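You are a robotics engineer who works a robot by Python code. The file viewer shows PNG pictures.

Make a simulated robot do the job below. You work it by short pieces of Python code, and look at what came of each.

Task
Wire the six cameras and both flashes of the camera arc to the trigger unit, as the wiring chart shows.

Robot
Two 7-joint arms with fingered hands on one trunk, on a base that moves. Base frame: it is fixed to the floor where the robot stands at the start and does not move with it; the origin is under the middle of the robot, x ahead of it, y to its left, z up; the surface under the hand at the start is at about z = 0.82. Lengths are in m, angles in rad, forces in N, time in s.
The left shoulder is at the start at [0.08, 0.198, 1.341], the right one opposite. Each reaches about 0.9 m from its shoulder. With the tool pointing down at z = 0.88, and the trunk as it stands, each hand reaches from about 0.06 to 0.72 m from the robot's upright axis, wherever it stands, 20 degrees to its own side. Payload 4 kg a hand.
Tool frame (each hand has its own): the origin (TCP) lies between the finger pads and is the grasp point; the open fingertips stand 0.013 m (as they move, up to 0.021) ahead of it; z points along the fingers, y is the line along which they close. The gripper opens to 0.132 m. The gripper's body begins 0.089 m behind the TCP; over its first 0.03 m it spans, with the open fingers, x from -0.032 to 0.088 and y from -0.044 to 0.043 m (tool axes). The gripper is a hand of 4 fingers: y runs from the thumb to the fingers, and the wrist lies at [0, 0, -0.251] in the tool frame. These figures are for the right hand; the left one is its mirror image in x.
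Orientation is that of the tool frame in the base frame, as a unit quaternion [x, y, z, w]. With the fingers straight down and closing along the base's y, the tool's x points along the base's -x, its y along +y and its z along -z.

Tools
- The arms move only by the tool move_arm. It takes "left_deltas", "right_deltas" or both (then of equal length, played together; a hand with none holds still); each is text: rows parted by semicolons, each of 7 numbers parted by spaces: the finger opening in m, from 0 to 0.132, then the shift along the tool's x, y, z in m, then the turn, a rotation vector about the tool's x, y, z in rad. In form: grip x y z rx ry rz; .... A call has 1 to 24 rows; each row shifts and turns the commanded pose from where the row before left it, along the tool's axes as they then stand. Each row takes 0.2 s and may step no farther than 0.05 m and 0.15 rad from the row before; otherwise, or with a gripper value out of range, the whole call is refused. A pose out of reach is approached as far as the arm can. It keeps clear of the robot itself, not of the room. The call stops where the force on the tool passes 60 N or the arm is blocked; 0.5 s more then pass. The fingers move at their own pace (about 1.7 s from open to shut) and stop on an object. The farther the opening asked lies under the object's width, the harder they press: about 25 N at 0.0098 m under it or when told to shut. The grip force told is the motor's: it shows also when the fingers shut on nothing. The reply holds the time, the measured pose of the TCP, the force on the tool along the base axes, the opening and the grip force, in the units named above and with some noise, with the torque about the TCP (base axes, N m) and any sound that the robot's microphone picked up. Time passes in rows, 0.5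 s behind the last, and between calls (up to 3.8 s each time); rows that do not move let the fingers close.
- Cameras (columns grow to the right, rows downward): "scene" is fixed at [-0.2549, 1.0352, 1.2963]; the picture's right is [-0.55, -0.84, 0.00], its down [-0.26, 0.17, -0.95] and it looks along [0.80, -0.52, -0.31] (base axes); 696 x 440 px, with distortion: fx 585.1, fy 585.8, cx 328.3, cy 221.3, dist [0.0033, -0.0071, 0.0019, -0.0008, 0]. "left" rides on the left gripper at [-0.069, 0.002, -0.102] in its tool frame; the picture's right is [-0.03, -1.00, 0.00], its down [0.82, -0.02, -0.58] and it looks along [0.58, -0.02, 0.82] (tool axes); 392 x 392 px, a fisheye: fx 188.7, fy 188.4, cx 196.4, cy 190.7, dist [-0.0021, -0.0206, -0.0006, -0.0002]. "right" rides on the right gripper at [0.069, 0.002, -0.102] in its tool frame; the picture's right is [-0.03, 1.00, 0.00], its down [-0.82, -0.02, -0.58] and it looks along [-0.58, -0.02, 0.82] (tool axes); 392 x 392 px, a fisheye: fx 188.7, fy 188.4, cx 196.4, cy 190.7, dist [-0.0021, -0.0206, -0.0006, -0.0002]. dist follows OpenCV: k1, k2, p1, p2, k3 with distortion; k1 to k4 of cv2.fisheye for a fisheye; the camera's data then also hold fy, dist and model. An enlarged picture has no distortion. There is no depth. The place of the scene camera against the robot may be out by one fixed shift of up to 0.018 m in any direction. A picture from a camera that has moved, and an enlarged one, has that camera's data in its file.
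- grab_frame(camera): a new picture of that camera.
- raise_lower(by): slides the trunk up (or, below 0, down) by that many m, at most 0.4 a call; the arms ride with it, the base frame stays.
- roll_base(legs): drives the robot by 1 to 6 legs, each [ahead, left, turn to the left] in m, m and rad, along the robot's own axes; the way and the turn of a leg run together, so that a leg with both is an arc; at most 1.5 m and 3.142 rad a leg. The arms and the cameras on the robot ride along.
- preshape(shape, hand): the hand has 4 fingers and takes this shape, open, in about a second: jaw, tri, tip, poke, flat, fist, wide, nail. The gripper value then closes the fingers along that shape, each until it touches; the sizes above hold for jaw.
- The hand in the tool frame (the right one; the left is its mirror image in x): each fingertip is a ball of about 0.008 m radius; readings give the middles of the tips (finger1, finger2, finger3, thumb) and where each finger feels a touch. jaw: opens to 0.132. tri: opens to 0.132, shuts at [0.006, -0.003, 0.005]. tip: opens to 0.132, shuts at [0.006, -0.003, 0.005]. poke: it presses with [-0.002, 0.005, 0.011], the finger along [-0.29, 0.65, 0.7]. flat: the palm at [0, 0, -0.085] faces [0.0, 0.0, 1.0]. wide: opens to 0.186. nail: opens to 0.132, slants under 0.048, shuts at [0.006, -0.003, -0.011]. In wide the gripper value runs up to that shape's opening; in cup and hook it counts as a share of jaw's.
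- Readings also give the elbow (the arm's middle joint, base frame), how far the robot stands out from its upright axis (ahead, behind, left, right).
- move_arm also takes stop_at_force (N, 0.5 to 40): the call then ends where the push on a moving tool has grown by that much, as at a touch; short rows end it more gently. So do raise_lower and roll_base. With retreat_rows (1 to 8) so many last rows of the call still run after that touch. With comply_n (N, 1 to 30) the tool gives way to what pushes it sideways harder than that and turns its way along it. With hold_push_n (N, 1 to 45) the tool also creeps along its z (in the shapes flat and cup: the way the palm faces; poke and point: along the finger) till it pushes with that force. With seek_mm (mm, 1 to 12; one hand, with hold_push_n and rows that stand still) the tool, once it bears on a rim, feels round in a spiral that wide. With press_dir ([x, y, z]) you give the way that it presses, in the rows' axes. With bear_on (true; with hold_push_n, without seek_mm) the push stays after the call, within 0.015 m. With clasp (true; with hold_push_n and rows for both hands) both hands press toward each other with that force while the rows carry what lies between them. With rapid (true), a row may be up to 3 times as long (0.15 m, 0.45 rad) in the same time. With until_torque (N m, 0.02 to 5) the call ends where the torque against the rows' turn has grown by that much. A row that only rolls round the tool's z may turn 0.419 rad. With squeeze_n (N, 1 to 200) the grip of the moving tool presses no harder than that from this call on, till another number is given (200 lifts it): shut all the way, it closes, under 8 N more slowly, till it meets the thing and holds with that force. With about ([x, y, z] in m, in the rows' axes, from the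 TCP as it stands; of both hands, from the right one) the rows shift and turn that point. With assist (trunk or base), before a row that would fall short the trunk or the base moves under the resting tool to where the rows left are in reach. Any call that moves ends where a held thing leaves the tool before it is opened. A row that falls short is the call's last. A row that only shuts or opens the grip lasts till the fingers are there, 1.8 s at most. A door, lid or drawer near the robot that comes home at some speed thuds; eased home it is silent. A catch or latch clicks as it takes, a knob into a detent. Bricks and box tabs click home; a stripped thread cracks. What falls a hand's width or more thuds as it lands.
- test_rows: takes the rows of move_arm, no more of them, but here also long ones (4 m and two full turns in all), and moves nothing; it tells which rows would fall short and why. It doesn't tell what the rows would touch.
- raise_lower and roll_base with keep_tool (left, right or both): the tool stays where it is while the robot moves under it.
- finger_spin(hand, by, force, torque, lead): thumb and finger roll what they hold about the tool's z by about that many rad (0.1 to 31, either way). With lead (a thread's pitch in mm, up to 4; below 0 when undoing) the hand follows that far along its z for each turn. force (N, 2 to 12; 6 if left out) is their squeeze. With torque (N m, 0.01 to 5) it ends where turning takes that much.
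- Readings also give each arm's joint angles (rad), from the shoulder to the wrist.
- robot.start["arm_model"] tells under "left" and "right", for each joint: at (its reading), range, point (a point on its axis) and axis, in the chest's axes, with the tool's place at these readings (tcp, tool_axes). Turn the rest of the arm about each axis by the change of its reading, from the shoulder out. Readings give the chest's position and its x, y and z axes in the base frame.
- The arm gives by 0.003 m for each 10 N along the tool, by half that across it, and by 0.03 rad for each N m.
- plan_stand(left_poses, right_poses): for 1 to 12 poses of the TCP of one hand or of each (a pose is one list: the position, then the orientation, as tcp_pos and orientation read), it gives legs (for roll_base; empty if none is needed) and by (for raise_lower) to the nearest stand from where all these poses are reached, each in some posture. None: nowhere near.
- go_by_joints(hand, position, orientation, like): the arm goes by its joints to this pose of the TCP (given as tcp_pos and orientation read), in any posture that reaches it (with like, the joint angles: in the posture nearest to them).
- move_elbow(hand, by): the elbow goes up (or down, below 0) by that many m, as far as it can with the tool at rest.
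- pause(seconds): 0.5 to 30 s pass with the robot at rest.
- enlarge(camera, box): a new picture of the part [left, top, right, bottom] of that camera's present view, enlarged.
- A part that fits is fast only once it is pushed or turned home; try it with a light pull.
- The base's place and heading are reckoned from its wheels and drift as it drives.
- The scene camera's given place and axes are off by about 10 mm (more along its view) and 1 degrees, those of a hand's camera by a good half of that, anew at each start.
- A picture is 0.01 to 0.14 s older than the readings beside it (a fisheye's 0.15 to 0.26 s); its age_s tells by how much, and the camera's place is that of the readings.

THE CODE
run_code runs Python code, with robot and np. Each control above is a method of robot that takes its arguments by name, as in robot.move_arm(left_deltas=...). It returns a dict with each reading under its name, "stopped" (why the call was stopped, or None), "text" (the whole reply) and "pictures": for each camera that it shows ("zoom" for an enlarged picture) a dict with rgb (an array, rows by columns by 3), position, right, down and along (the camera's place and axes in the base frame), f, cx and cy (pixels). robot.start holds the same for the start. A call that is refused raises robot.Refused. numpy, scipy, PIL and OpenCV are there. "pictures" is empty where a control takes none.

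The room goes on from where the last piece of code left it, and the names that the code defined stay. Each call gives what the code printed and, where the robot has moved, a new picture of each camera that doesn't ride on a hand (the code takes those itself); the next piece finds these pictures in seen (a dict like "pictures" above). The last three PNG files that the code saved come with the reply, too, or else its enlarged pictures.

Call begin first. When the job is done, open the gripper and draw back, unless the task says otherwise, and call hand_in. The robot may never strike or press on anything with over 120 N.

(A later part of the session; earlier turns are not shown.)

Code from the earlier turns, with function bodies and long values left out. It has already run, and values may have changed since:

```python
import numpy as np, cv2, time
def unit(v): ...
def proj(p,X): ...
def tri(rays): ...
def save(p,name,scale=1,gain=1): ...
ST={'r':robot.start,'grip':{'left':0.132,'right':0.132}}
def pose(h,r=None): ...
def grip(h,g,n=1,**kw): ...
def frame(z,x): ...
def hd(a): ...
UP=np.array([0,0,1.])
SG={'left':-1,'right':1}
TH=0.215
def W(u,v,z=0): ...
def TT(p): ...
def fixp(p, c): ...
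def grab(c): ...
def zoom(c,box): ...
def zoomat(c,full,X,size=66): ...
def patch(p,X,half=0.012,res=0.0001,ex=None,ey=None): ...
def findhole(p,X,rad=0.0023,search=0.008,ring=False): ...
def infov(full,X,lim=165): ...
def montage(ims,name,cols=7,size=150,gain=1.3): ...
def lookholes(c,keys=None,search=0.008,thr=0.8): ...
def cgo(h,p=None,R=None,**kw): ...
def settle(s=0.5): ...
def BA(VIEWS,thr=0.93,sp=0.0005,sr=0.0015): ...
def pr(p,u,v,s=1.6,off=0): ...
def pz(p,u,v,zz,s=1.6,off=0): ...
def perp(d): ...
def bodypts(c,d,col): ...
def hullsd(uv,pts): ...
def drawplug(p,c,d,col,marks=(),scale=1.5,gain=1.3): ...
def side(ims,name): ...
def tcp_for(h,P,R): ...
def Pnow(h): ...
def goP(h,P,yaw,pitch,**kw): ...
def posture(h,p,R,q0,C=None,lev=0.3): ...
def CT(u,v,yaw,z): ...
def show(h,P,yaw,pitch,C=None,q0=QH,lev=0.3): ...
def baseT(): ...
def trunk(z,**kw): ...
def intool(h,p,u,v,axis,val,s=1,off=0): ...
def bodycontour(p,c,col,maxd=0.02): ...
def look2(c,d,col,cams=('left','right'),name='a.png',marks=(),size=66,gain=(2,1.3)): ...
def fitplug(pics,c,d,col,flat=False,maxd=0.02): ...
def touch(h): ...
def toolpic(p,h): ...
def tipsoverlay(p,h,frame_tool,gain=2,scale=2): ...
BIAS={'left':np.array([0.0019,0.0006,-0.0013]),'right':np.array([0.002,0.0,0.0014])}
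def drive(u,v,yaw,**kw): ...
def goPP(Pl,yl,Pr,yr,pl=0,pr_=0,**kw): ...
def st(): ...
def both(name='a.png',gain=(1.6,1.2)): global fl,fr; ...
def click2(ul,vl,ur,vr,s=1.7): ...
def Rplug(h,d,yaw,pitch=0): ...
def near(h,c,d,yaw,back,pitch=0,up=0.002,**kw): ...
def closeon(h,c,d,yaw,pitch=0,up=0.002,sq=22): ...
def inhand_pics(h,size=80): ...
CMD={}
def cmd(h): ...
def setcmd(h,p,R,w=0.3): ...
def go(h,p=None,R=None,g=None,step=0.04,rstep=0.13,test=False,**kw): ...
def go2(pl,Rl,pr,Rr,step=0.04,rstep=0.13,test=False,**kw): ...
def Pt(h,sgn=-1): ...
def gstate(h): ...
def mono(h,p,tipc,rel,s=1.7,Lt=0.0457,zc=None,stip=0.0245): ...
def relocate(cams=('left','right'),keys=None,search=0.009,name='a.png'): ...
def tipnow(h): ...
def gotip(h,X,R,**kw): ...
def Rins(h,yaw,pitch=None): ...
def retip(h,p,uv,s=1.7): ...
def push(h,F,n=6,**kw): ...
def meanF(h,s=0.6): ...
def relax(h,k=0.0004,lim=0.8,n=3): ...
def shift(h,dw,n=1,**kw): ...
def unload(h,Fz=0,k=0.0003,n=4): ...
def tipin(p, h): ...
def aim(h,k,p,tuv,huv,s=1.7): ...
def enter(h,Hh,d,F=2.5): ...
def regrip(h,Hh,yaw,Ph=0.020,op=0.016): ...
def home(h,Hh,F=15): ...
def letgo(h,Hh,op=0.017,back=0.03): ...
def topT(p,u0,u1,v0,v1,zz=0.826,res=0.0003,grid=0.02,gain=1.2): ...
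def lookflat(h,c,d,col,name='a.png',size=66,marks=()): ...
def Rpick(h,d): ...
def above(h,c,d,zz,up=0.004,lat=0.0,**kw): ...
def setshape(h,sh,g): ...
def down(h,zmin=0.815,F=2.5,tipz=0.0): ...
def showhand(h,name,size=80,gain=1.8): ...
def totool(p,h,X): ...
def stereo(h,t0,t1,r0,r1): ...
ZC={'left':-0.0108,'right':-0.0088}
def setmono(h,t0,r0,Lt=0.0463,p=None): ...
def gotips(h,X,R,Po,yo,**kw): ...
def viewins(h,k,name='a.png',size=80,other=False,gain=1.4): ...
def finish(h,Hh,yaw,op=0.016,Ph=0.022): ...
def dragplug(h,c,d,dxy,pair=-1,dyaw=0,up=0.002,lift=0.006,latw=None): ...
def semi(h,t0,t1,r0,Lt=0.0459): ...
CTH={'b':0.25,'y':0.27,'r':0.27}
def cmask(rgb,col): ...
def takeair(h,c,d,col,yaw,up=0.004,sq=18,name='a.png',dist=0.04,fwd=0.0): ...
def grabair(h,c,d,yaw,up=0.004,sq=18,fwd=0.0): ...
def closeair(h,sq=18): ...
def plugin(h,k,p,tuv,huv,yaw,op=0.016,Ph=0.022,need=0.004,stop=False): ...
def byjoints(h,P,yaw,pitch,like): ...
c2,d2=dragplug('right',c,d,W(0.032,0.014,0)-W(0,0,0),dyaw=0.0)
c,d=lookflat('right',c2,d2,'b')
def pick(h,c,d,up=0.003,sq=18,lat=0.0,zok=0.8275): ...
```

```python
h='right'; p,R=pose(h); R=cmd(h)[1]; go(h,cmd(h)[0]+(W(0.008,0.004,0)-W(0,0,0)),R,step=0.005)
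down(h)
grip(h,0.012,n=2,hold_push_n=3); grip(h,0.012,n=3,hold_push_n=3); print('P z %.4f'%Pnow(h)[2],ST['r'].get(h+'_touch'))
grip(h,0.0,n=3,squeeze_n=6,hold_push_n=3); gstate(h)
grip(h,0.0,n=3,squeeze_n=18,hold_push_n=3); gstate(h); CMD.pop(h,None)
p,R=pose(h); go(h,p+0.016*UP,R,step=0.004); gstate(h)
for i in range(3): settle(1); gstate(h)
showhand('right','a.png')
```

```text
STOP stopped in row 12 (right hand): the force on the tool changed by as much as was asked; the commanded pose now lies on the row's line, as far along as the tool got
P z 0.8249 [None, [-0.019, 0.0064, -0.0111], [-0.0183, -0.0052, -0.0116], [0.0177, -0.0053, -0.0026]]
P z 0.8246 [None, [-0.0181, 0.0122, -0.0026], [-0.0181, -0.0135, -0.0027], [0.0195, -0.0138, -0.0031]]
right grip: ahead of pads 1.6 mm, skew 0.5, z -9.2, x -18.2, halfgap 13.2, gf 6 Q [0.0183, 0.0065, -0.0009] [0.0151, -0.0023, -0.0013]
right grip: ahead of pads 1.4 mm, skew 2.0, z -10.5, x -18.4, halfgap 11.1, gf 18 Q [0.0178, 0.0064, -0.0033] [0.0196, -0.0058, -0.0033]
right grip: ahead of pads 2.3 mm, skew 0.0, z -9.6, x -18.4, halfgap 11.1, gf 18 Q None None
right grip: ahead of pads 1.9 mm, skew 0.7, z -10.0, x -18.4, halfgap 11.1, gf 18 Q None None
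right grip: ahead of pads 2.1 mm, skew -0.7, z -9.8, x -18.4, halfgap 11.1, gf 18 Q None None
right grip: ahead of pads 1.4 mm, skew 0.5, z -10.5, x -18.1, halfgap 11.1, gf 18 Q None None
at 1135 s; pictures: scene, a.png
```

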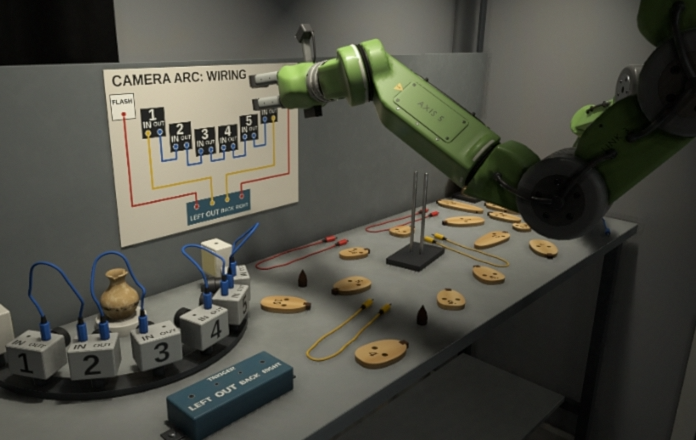

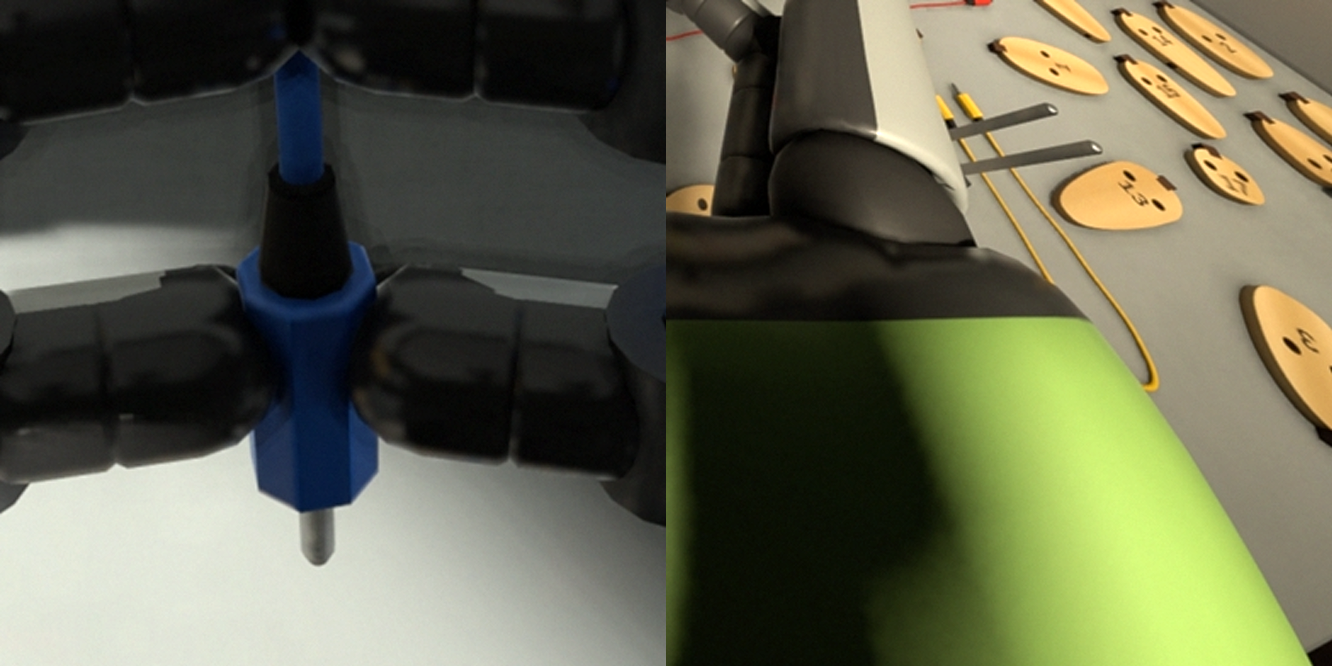

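```python
h='right'; down(h)
grip(h,0.019,n=2); CMD.pop(h,None); p,R=pose(h); go(h,p+0.045*UP,R,step=0.01); settle()
c=Pnow(h).copy(); c[2]=0.8267; c=c+0.004*d
c,d=lookflat(h,c,d,'b','b.png')
def pick(h,c,d,up=0.003,sq=18,lat=0.0,zok=0.8275,F=4):
    above(h,c,d,0.856,up=up,lat=lat,step=0.012); down(h)
    if Pnow(h)[2]>zok:
        p,R=pose(h); go(h,p+0.03*UP,R,step=0.01); raise RuntimeError('landed on something')
    grip(h,ST['grip'][h],n=4,hold_push_n=F); print('P z %.4f'%Pnow(h)[2],ST['r'].get(h+'_touch'))
    grip(h,0.0,n=3,squeeze_n=6,hold_push_n=F); gstate(h)
    grip(h,0.0,n=3,squeeze_n=sq,hold_push_n=F); gstate(h); CMD.pop(h,None)
    p,R=pose(h); go(h,p+0.016*UP,R,step=0.004); gstate(h)
    for i in range(3): settle(0.7); gstate(h)
pick(h,c,d,up=0.004,F=5)
showhand('right','a.png')
```

```text
STOP stopped in row 12 (right hand): the force on the tool changed by as much as was asked; the commanded pose now lies on the row's line, as far along as the tool got
P z 0.8250 [None, [-0.0189, 0.0055, -0.0105], [-0.0184, -0.0046, -0.0097], None]
plug [ 0.4888 -0.4144  0.8267] [-0.0251  0.9997  0.    ] res 0.28
STOP stopped in row 18 (right hand): the force on the tool changed by as much as was asked; the commanded pose now lies on the row's line, as far along as the tool got
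P z 0.8256 [[0.0181, 0.0148, -0.003], [-0.0186, 0.0164, -0.0033], [-0.0191, -0.0171, -0.0032], None]
P z 0.8253 [[0.0174, 0.0173, -0.0038], [-0.0192, 0.0162, -0.0029], [-0.0189, -0.0153, -0.0035], None]
right NO GRIP [[0.0185, 0.0063, -0.0016], None, None, [0.0165, -0.0048, -0.0023]]
right grip: ahead of pads -0.5 mm, skew -0.8, z -12.4, x -18.3, halfgap 10.9, gf 18 Q [0.0183, 0.0059, -0.0025] [0.0172, -0.0065, -0.0033]
right grip: ahead of pads -0.3 mm, skew 0.7, z -12.2, x -18.8, halfgap 10.9, gf 18 Q None None
right grip: ahead of pads -0.3 mm, skew -0.4, z -12.2, x -18.5, halfgap 10.9, gf 18 Q None None
right grip: ahead of pads 0.0 mm, skew -0.8, z -11.9, x -18.8, halfgap 10.9, gf 18 Q None None
right grip: ahead of pads 0.1 mm, skew -0.6, z -11.8, x -18.3, halfgap 10.9, gf 18 Q None None
at 1156 s; pictures: scene, b.png, a.png
```

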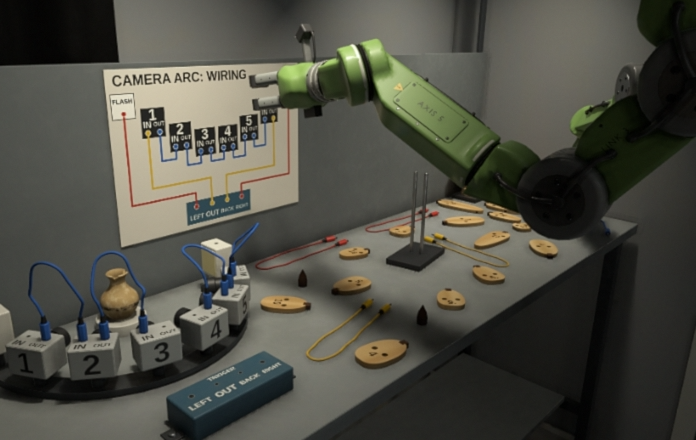

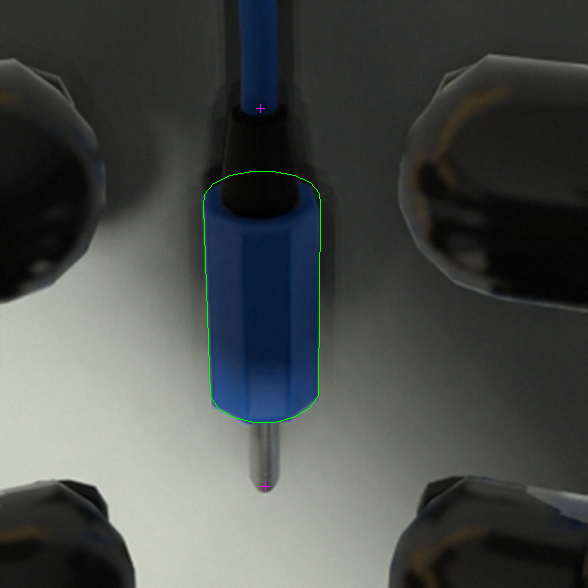

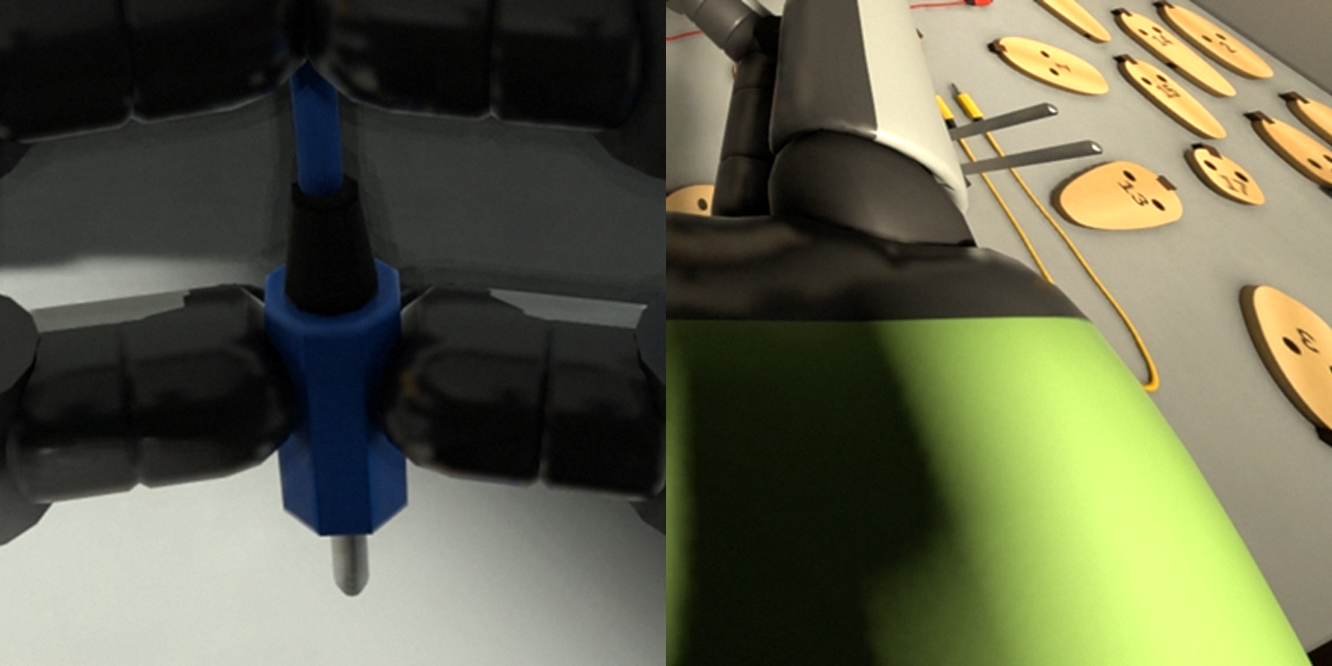

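```python
R=cmd('right')[1]
cgo('right',tcp_for('right',W(0.465,-0.415,0.96),R),R,step=0.015)
cgo('right',tcp_for('right',W(0.46,-0.39,1.07),R),R,step=0.015); gstate('right')
goP('right',(0.50,-0.22,1.08),-0.5,np.pi/2,step=0.02,rstep=0.08); gstate('right')
drive(-0.06,0.08,0.0); CMD.clear()
goP('right',(0.48,-0.17,1.13),0.0,0.8,step=0.02,rstep=0.08); gstate('right')
goP('right',(0.57,-0.02,1.20),0.45,0.0,step=0.02,rstep=0.08); gstate('right')
settle(); st()
drive(-0.11,0.80,0.0); CMD.clear(); gstate('right')
trunk(1.385,keep_tool='both'); settle(); CMD.clear(); st(); both('a.png')
```

```text
right grip: ahead of pads 0.1 mm, skew -0.1, z -11.8, x -19.3, halfgap 10.9, gf 18 Q None None
right grip: ahead of pads 0.2 mm, skew 0.9, z -11.8, x -18.3, halfgap 10.9, gf 18 Q None None
base [-0.0609  0.0789  0.006   1.3974]
right grip: ahead of pads 0.3 mm, skew -0.3, z -11.6, x -18.2, halfgap 10.9, gf 18 Q None None
right grip: ahead of pads 0.1 mm, skew 0.6, z -11.8, x -18.5, halfgap 10.9, gf 18 Q None None
left P [0.5801 0.2838 1.1706] yaw -0.20 pitch 0.20 q [0.147, -0.436, 0.981, 1.504, 0.738, -0.878, 1.346] F [-0.6, 0.4, -0.4] w 0.0155 touch None
right P [ 0.57   -0.0197  1.2003] yaw 0.44 pitch 0.01 q [0.031, -0.314, 0.689, 1.689, 1.028, -0.785, 1.07] F [0.1, -0.1, -0.4] w 0.0016 touch [None, [-0.0195, 0.0061, -0.0118], [-0.0177, -0.0063, -0.0117], None]
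t 1181.5 base [-0.0609  0.0789  0.006   1.4071] []
base [-0.1031  0.797  -0.013   1.4069]
right grip: ahead of pads 0.1 mm, skew -0.5, z -11.8, x -19.0, halfgap 10.9, gf 18 Q None None
left P [0.5378 0.9971 1.1712] yaw -0.21 pitch 0.20 q [0.147, -0.417, 0.997, 1.529, 0.726, -0.939, 1.405] F [0.0, -0.1, 0.6] w 0.0155 touch None
right P [0.5265 0.6921 1.1989] yaw 0.44 pitch 0.00 q [0.031, -0.302, 0.712, 1.712, 0.991, -0.834, 1.148] F [0.4, 1.1, -0.4] w 0.0016 touch [None, [-0.0186, 0.0059, -0.0117], [-0.0182, -0.0061, -0.012], None]
t 1199.9 base [-0.1031  0.797  -0.013   1.3882] []
at 1200 s; pictures: scene, a.png
```

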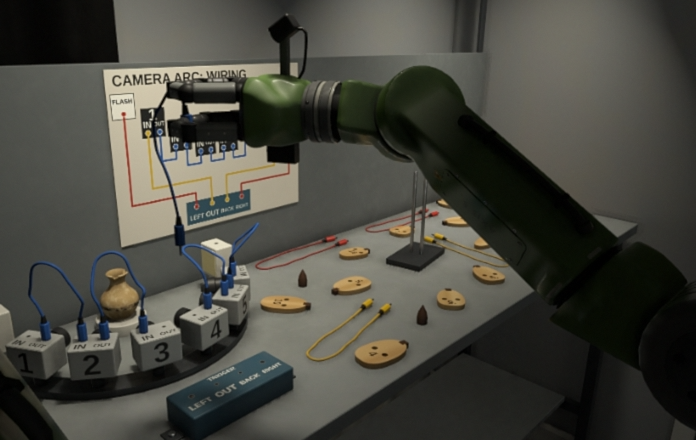

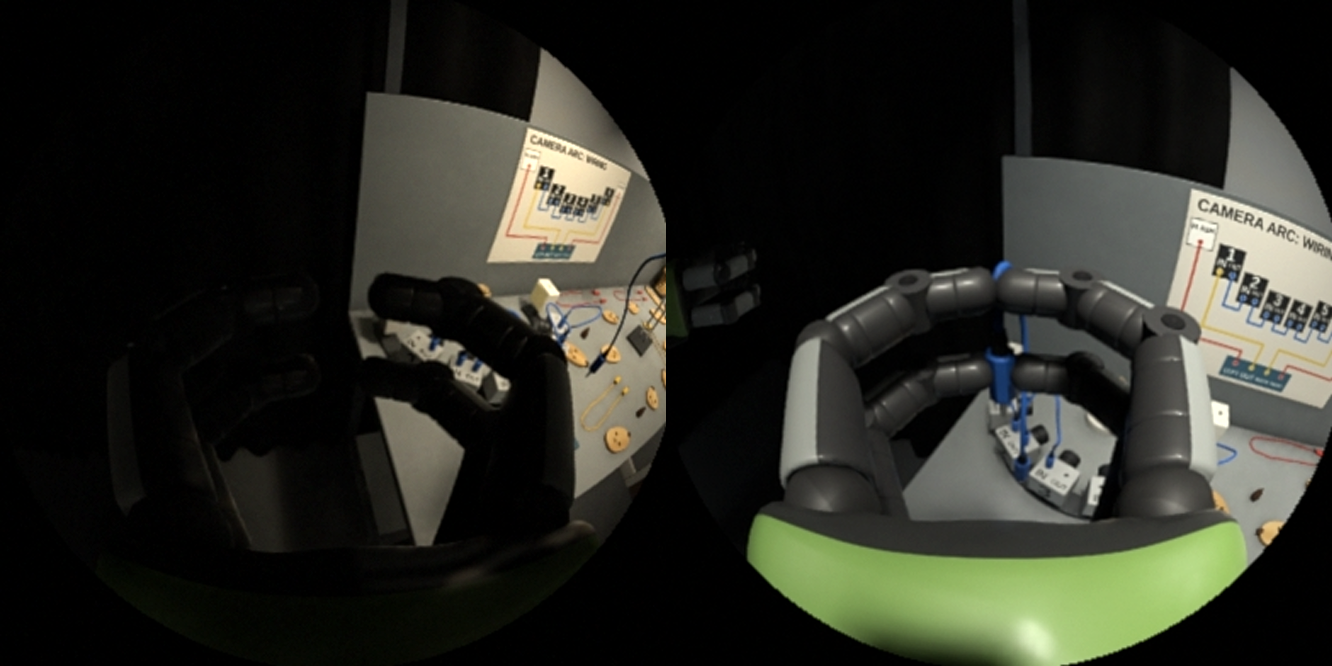

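```python
CTH['b']=0.09
grip('left',0.028)
goPP((0.52,0.90,1.08),-0.6,(0.5336,0.783,1.17),0.55,step=0.02,rstep=0.08)
goP('left',(0.50,0.823,1.04),-0.6,0,step=0.02); settle(4)
showhand('right','b.png'); both('a.png'); st()
```

```text
left P [0.5001 0.823  1.0397] yaw -0.60 pitch -0.00 q [-0.119, -0.293, 0.471, 1.484, 1.538, -0.555, 0.337] F [0.5, 0.0, 0.0] w 0.0257 touch None
right P [0.5322 0.7839 1.1703] yaw 0.55 pitch 0.00 q [-0.161, -0.229, 0.651, 1.604, 0.941, -0.691, 1.082] F [-0.4, 0.3, -0.3] w 0.0016 touch [None, [-0.019, 0.006, -0.0114], [-0.0181, -0.0063, -0.0125], None]
t 1208.5 base [-0.1031  0.797  -0.013   1.3882] []
at 1208 s; pictures: scene, b.png, a.png
```

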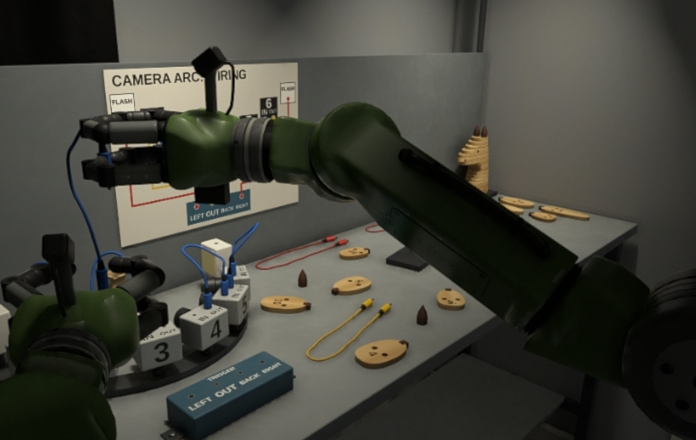

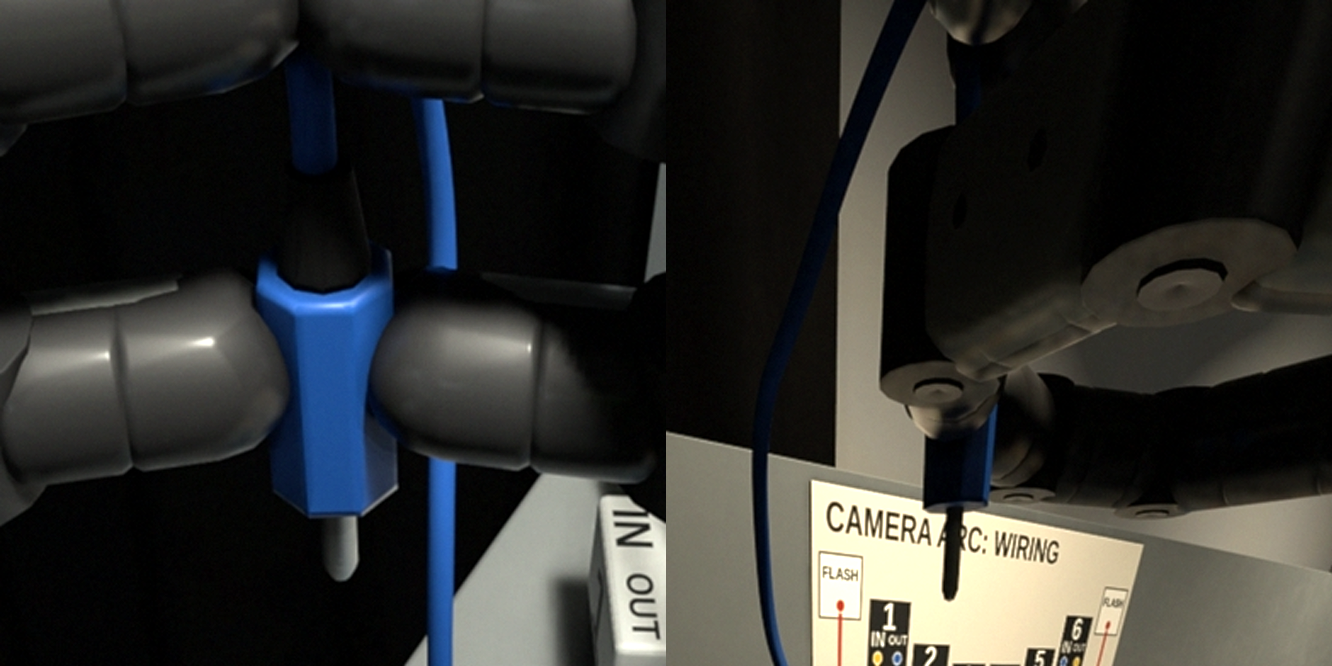

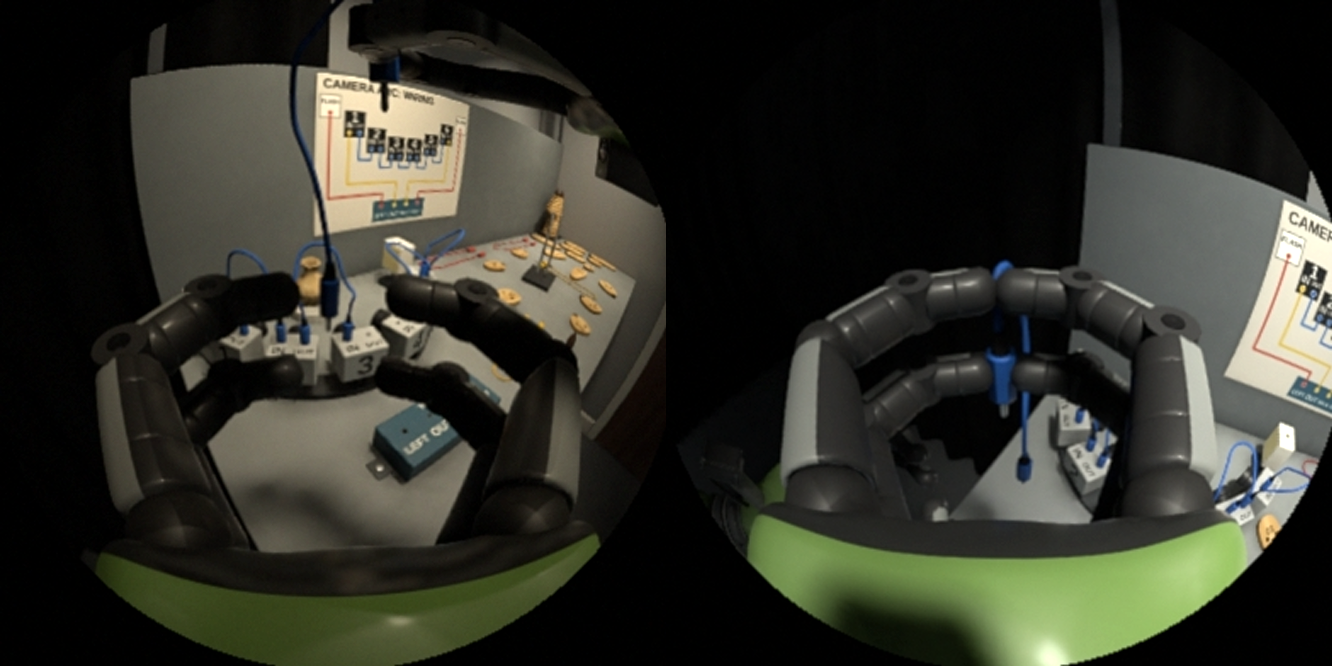

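```python
semi('right',(341,564),(950,592),(318,168))
c=click2(330,296,1023,467)
near('left',c,-UP,-0.6,0.05,up=0.004,step=0.01); settle(2)
c,d=look2(c,-UP,'b'); settle(1); c,d=look2(c,-UP,'b')
```

```text
right stereo tip [-0.0441  0.001  -0.0105] used (array([-0.0434,  0.0008, -0.0101]), array([-0.9979,  0.027 , -0.0588])) miss 0.73
click [0.5615 0.7866 1.0363] [0.0016 0.0016]
plug [0.5622 0.7857 1.0347] [-0.0309 -0.0292 -0.9991] res 0.29 (2, 1.11)
plug [0.5622 0.7856 1.0345] [-0.0255 -0.0271 -0.9993] res 0.29 (2, 1.09)
at 1213 s; pictures: scene, a.png
```

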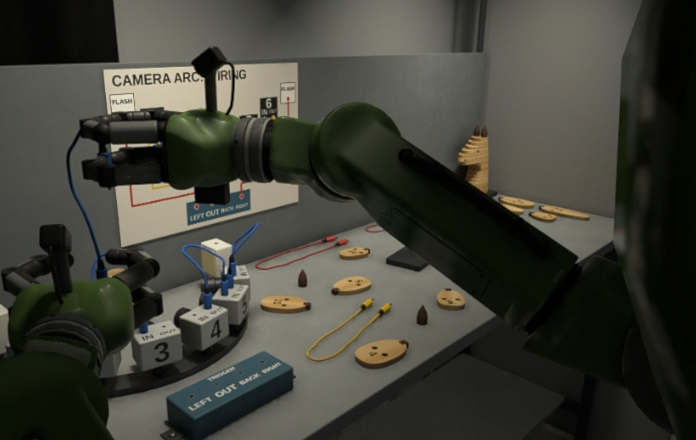

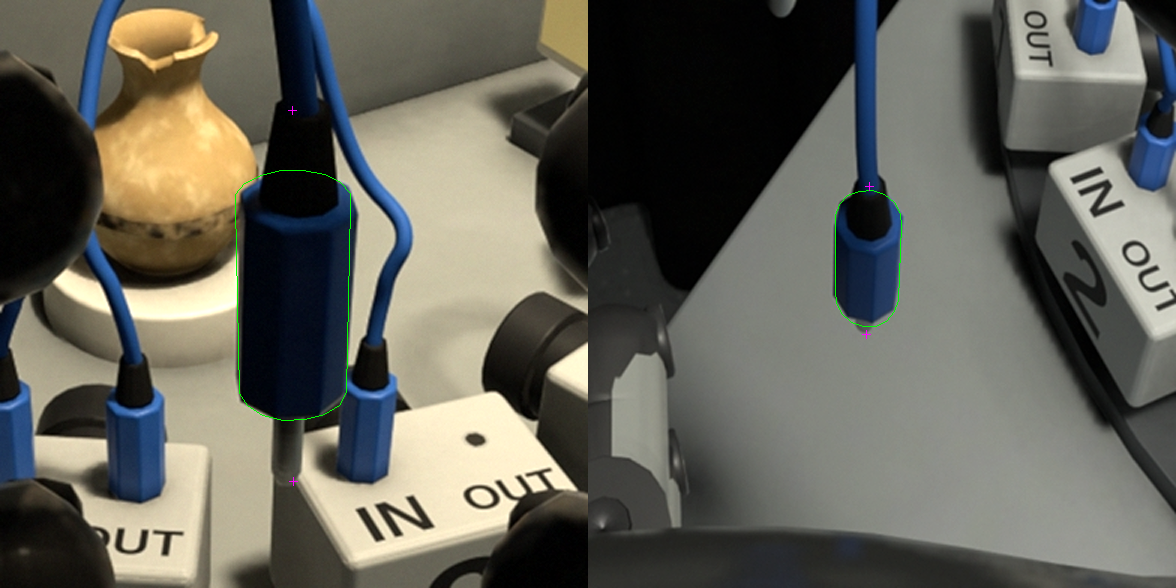

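```python
ok=grabair('left',c,-UP,-0.6,up=0.005,fwd=-0.0023); print(ok)
showhand('left','b.png',gain=2.5); st(); both('a.png')
```

```text
err [ 0.0023 -0.3408  2.7653]
left grip: ahead of pads 1.3 mm, skew 0.3, z -9.6, x 18.3, halfgap 11.2, gf 4 Q None None
left grip: ahead of pads 1.2 mm, skew -2.0, z -9.9, x 18.0, halfgap 10.6, gf 10 Q None None
left grip: ahead of pads 2.6 mm, skew 0.0, z -8.6, x 19.0, halfgap 10.7, gf 18 Q None None
False
left P [0.5601 0.7876 1.0395] yaw -0.60 pitch -0.00 q [-0.185, -0.058, 0.414, 1.285, 1.538, -0.48, 0.29] F [-0.1, 0.2, -0.1] w 0.0 touch [None, [0.0192, 0.005, -0.0086], [0.0189, -0.0058, -0.0086], None]
right P [0.5322 0.7837 1.1703] yaw 0.55 pitch 0.00 q [-0.161, -0.23, 0.651, 1.606, 0.939, -0.691, 1.082] F [-0.2, 0.3, 0.1] w 0.0016 touch [None, [-0.0188, 0.0062, -0.0121], [-0.0184, -0.0061, -0.0123], None]
t 1220.5 base [-0.1031  0.797  -0.013   1.3882] []
at 1221 s; pictures: scene, b.png, a.png
```

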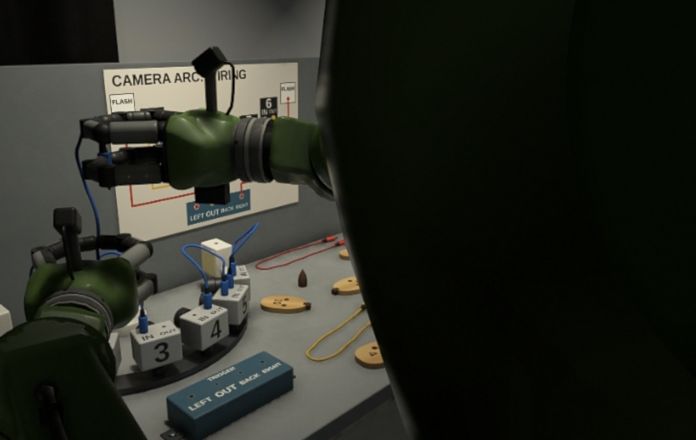

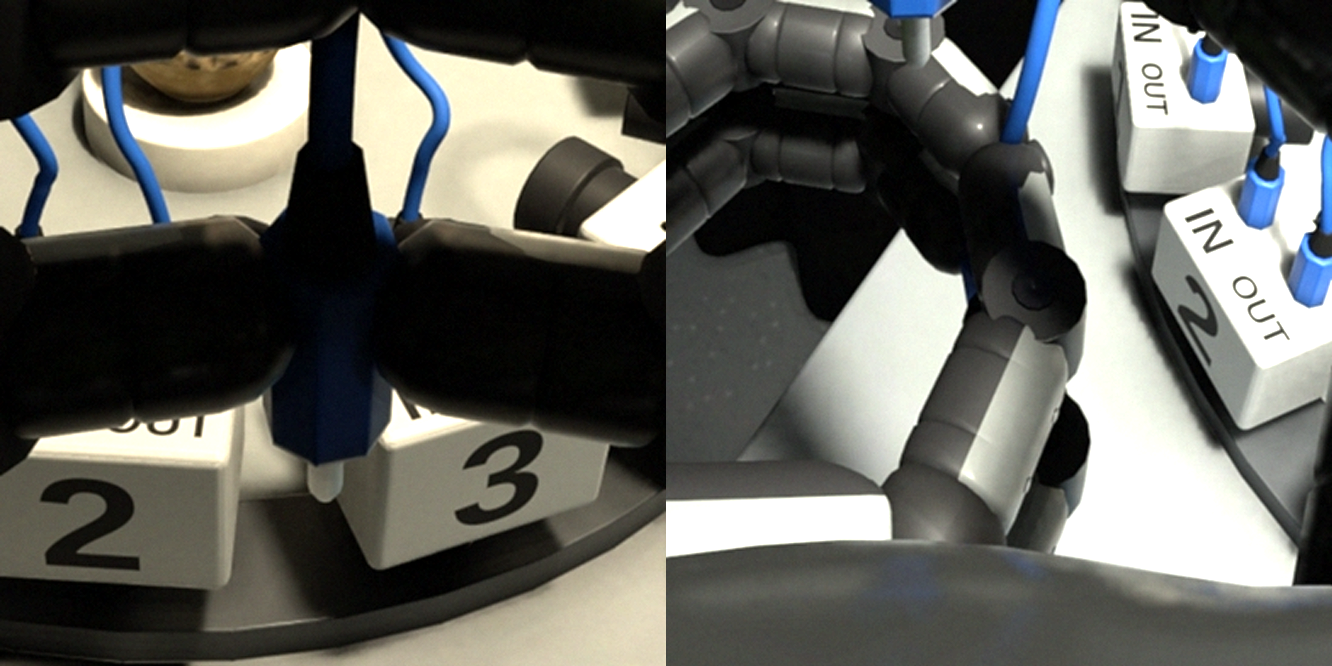

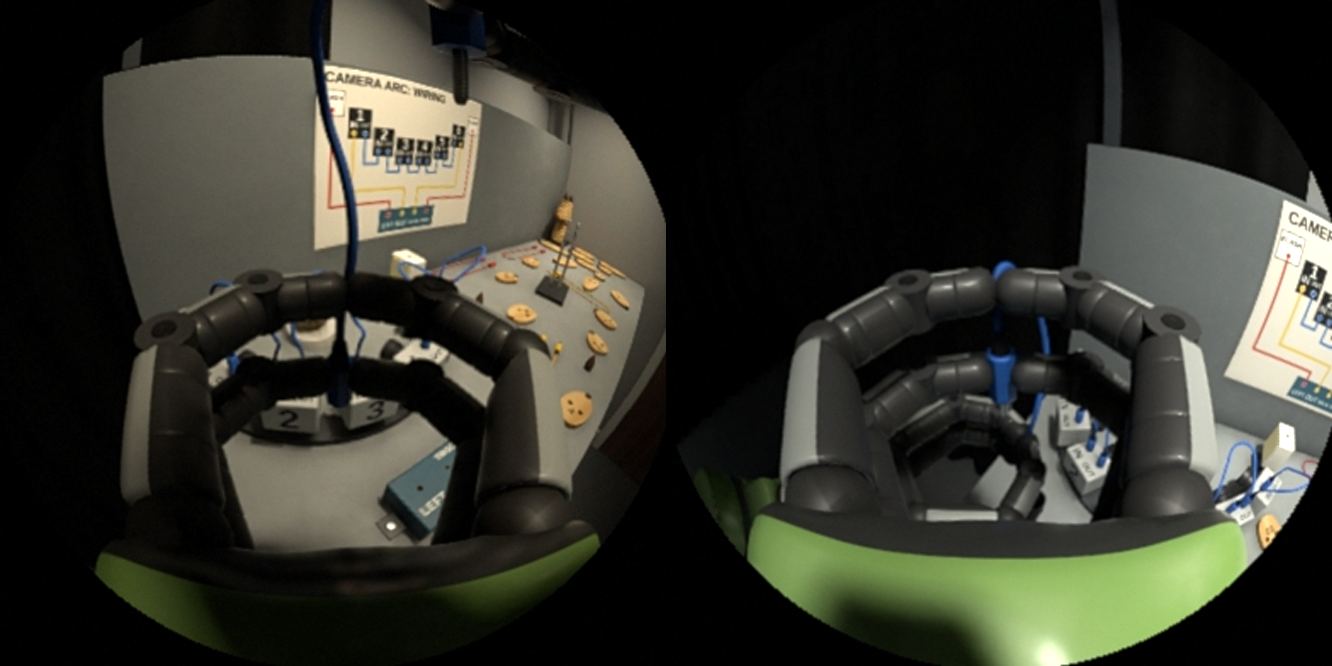

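```python
grip('left',0.024,n=2); p,R=cmd('left'); go('left',p+0.0017*R[:,2],R); settle(3.5)
ok=closeair('left'); print(ok)
showhand('left','b.png',gain=2.5); st()
# finger outline, seen from the right hand's camera, rectified at the height of the upper pair's top face
Pl=TT(Pnow('left'))
z=zoomat('right',grab('right'),Pnow('left')+0.036*UP-0.03*pose('left')[1][:,2],170)
p,R=pose('left'); res=0.00025
ys=np.arange(0.09,-0.09,-res); zs=np.arange(0.03,-0.10,-res)
Y,Z=np.meshgrid(ys,zs)
sgn=1 if R[:,1]@hd(TH-0.6+np.pi/2)>0 else -1
X=(Pnow('left')+0.045*UP)[None,None]+Y[...,None]*R[:,1]*sgn+Z[...,None]*R[:,2]
uv=proj(z,X.reshape(-1,3)).reshape(*Y.shape,2).astype(np.float32)
im=cv2.remap(z['rgb'],uv[...,0],uv[...,1],cv2.INTER_LINEAR); im=np.clip(255*(im/255.)**0.5,0,255).astype(np.uint8).copy()
for y in np.arange(-0.08,0.081,0.01): x=int((0.09-y)/res); cv2.line(im,(x,0),(x,im.shape[0]),(0,255,255) if abs(y)<1e-6 else (0,120,120),1)
for zz in np.arange(-0.09,0.031,0.01): x=int((0.03-zz)/res); cv2.line(im,(0,x),(im.shape[1],x),(0,255,255) if abs(zz)<1e-6 else (0,120,120),1)
save(im,'a.png')
```

```text
left grip: ahead of pads -0.0 mm, skew 1.7, z -10.8, x 18.6, halfgap 12.0, gf 5 Q None None
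left grip: ahead of pads -0.3 mm, skew 0.7, z -11.4, x 19.0, halfgap 11.4, gf 10 Q None None
left grip: ahead of pads -0.6 mm, skew 0.9, z -12.8, x 19.1, halfgap 10.4, gf 18 Q None None
True
left P [0.56   0.7859 1.0399] yaw -0.60 pitch -0.00 q [-0.188, -0.052, 0.412, 1.279, 1.536, -0.475, 0.29] F [-0.1, -0.5, -0.7] w 0.0 touch [None, [0.0196, 0.0059, -0.0123], [0.0187, -0.0065, -0.0132], None]
right P [0.5322 0.7837 1.1703] yaw 0.55 pitch 0.00 q [-0.161, -0.23, 0.651, 1.606, 0.941, -0.691, 1.082] F [-0.8, -0.2, -0.3] w 0.0016 touch [None, [-0.0185, 0.0059, -0.0116], [-0.0183, -0.0058, -0.0119], None]
t 1229.8 base [-0.1031  0.797  -0.013   1.3882] []
at 1230 s; pictures: scene, b.png, a.png
```

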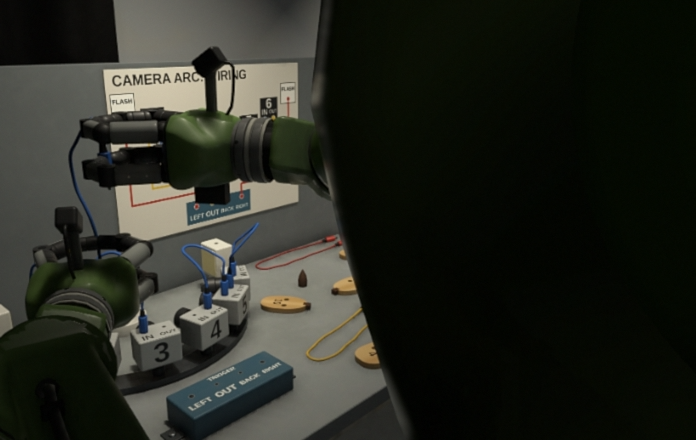

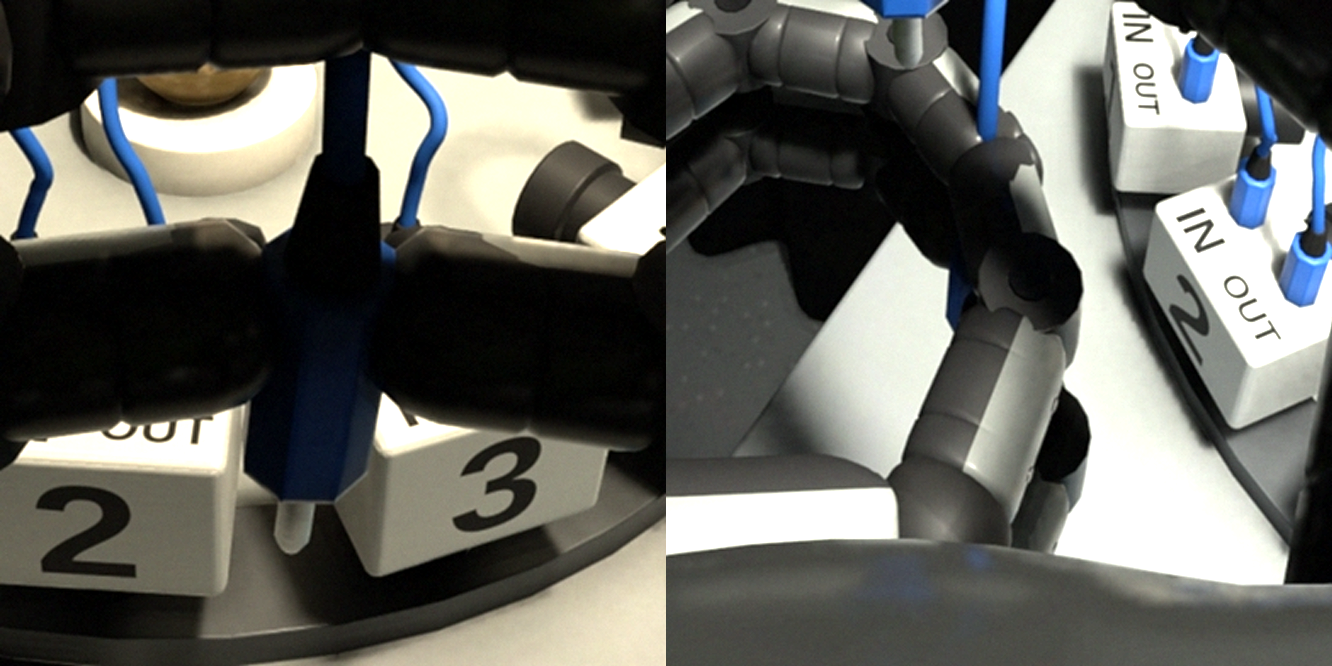

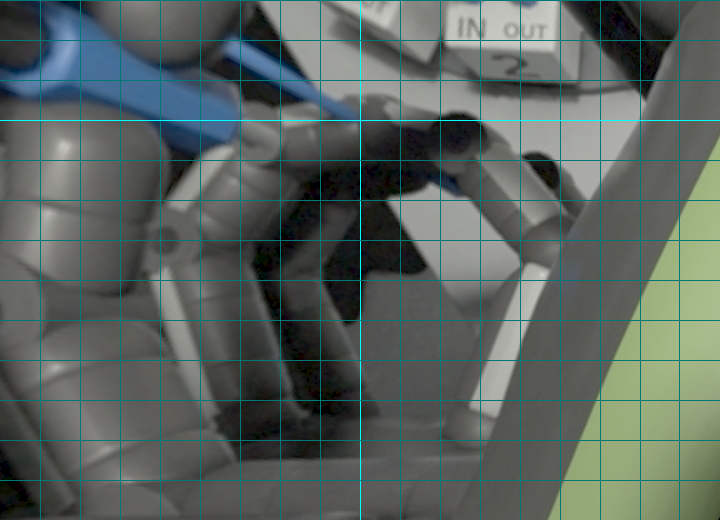

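```python
ZOFF={'left':0.0,'right':0.0}
def Pt(h,sgn=-1): return np.array([sgn*SG[h]*0.018,0,-0.0092+ZOFF[h]])+BIAS[h]
print(BIAS,ZC,Pnow('left'))
c=W(0.5622,0.7856,1.0345)
grip('left',0.026,n=2); near('left',c,-UP,-0.6,0.075,up=0.005,step=0.01)
setshape('left','tip',0.026); ZOFF['left']=0.0166
print(Pnow('left'),ST['r']['left_fingertips'])
near('left',c,-UP,-0.6,0.045,up=0.005,step=0.01); settle(2.5)
c,d=look2(c,-UP,'b'); settle(1); c,d=look2(c,-UP,'b')
```

```text
{'left': array([ 0.0019,  0.0006, -0.0013]), 'right': array([0.002 , 0.    , 0.0014])} {'left': -0.0108, 'right': -0.0088} [0.3794 0.8873 1.0399]
[0.3277 0.9095 1.0397] [[-0.0186, 0.0213, 0.0056], [0.0175, 0.0208, 0.0052], [0.0188, -0.0207, 0.005], [-0.0191, -0.0211, 0.0059]]
plug [0.5507 0.7853 1.0231] [ 0.0245 -0.1572 -0.9873] res 0.29 (1, 0)
plug [0.5506 0.7927 1.0274] [-0.094  -0.0655 -0.9934] res 0.27 (2, 0.91)
at 1248 s; pictures: scene, a.png
```

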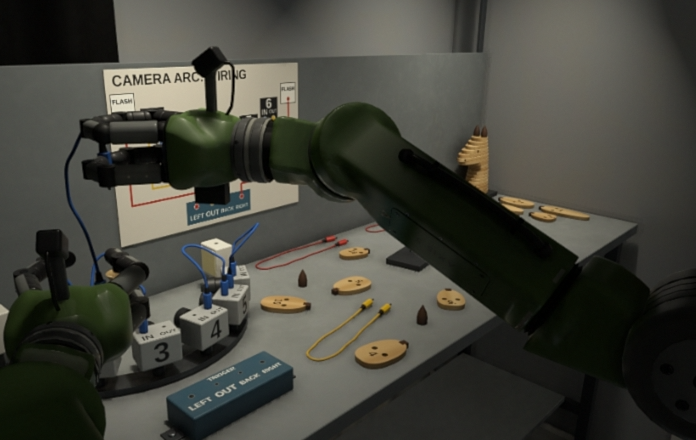

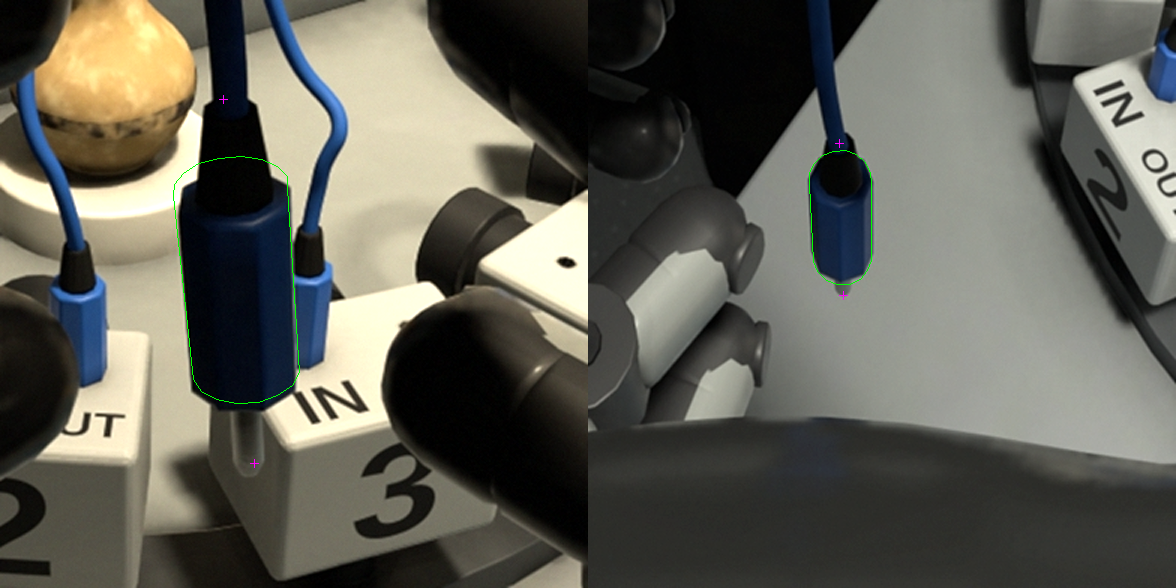

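```python
p,R=pose('left'); print(R.T@(Pnow('left')-p),Pt('left'), R.T@(W(0,0,0)-tcp_for('left',W(0,0,0),R)))
near('left',c,-UP,-0.6,0.04,up=0.005,step=0.01); settle(2.5)
c,d=look2(c,-UP,'b'); settle(1); c,d=look2(c,-UP,'b')
```

```text
[0.0199 0.0006 0.0061] [0.0199 0.0006 0.0061] [0.0199 0.0006 0.0061]
plug [0.5511 0.7931 1.0257] [-0.2246 -0.1507 -0.9627] res 0.36 (2, 2.09)
plug [0.5511 0.793  1.0255] [-0.2217 -0.1484 -0.9638] res 0.35 (2, 2.16)
at 1261 s; pictures: scene, a.png
```

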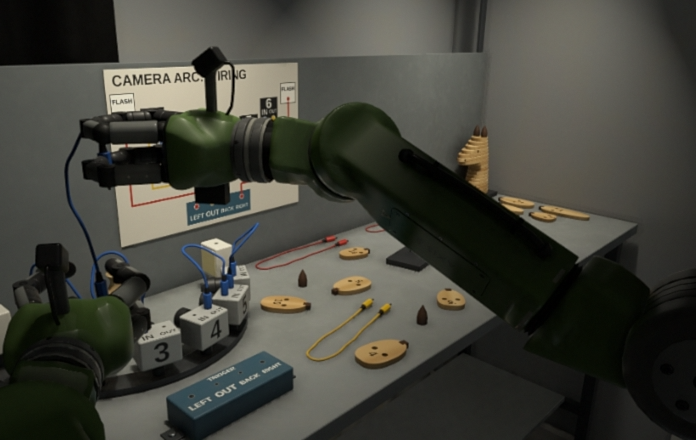

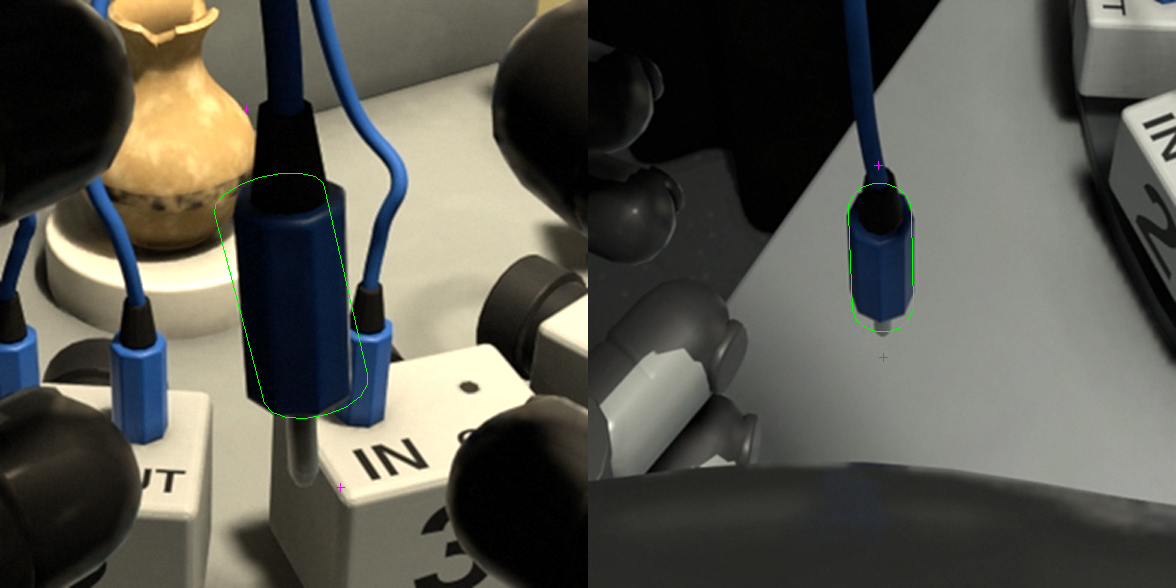

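```python
def lookair(c,name='a.png',size=66,gain=(2,1.5),marks=()):
    global AP
    AP=[zoomat(k,grab(k),c,size) for k in ('left','right')]
    side([drawplug(p,None,None,'b',list(marks),gain=g) for p,g in zip(AP,gain)],name)
def clickair(tl,tr,rl,rr,off=0.0233):
    T,e1=tri([pr(AP[0],*tl,1.5),pr(AP[1],*tr,1.5,588)]); Rl,e2=tri([pr(AP[0],*rl,1.5),pr(AP[1],*rr,1.5,588)])
    d=unit(T-Rl); L=np.linalg.norm(T-Rl); c=0.5*(T+Rl)+d*(0.0459/2-off)
    print('c',TT(c),'d',TT(d),'len %.4f'%L,'miss %.2f %.2f'%(e1[0]*1e3,e2[0]*1e3)); return c,d
lookair(c)
```

```text
at 1266 s; pictures: a.png
```

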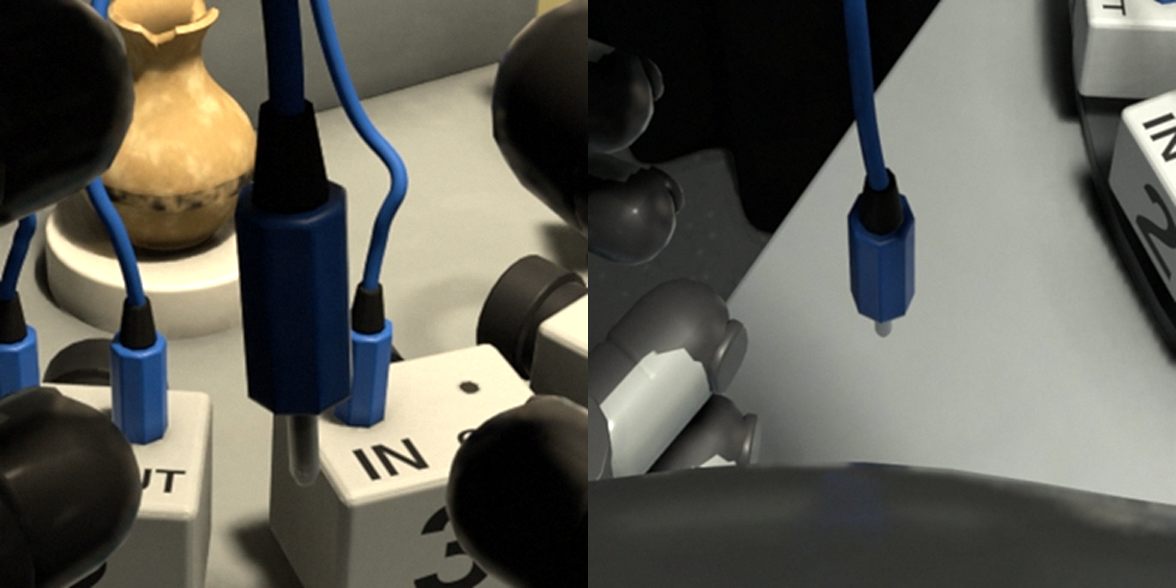

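```python
c,d=clickair((304,472),(882,328),(286,107),(879,180))
h='left'
near(h,c,d,-0.6,0.015,up=0.004,step=0.01); R=near(h,c,d,-0.6,0.0005,up=0.004,step=0.005); settle(); print('err',R.T@(c-0.004*d-Pnow(h))*1000)
grip(h,0.0,n=3,squeeze_n=4); gstate(h); settle(1); gstate(h)
showhand('left','b.png',gain=2.5)
```

```text
c [0.551  0.793  1.0254] d [-0.0731 -0.0483 -0.9962] len 0.0458 miss 0.17 0.31
err [0.049  0.1455 0.7043]
left grip: ahead of pads -0.6 mm, skew -0.7, z 4.6, x 17.8, halfgap 11.3, gf 4 Q None None
left grip: ahead of pads -0.6 mm, skew -0.7, z 4.6, x 18.0, halfgap 11.3, gf 4 Q None None
at 1272 s; pictures: scene, b.png
```

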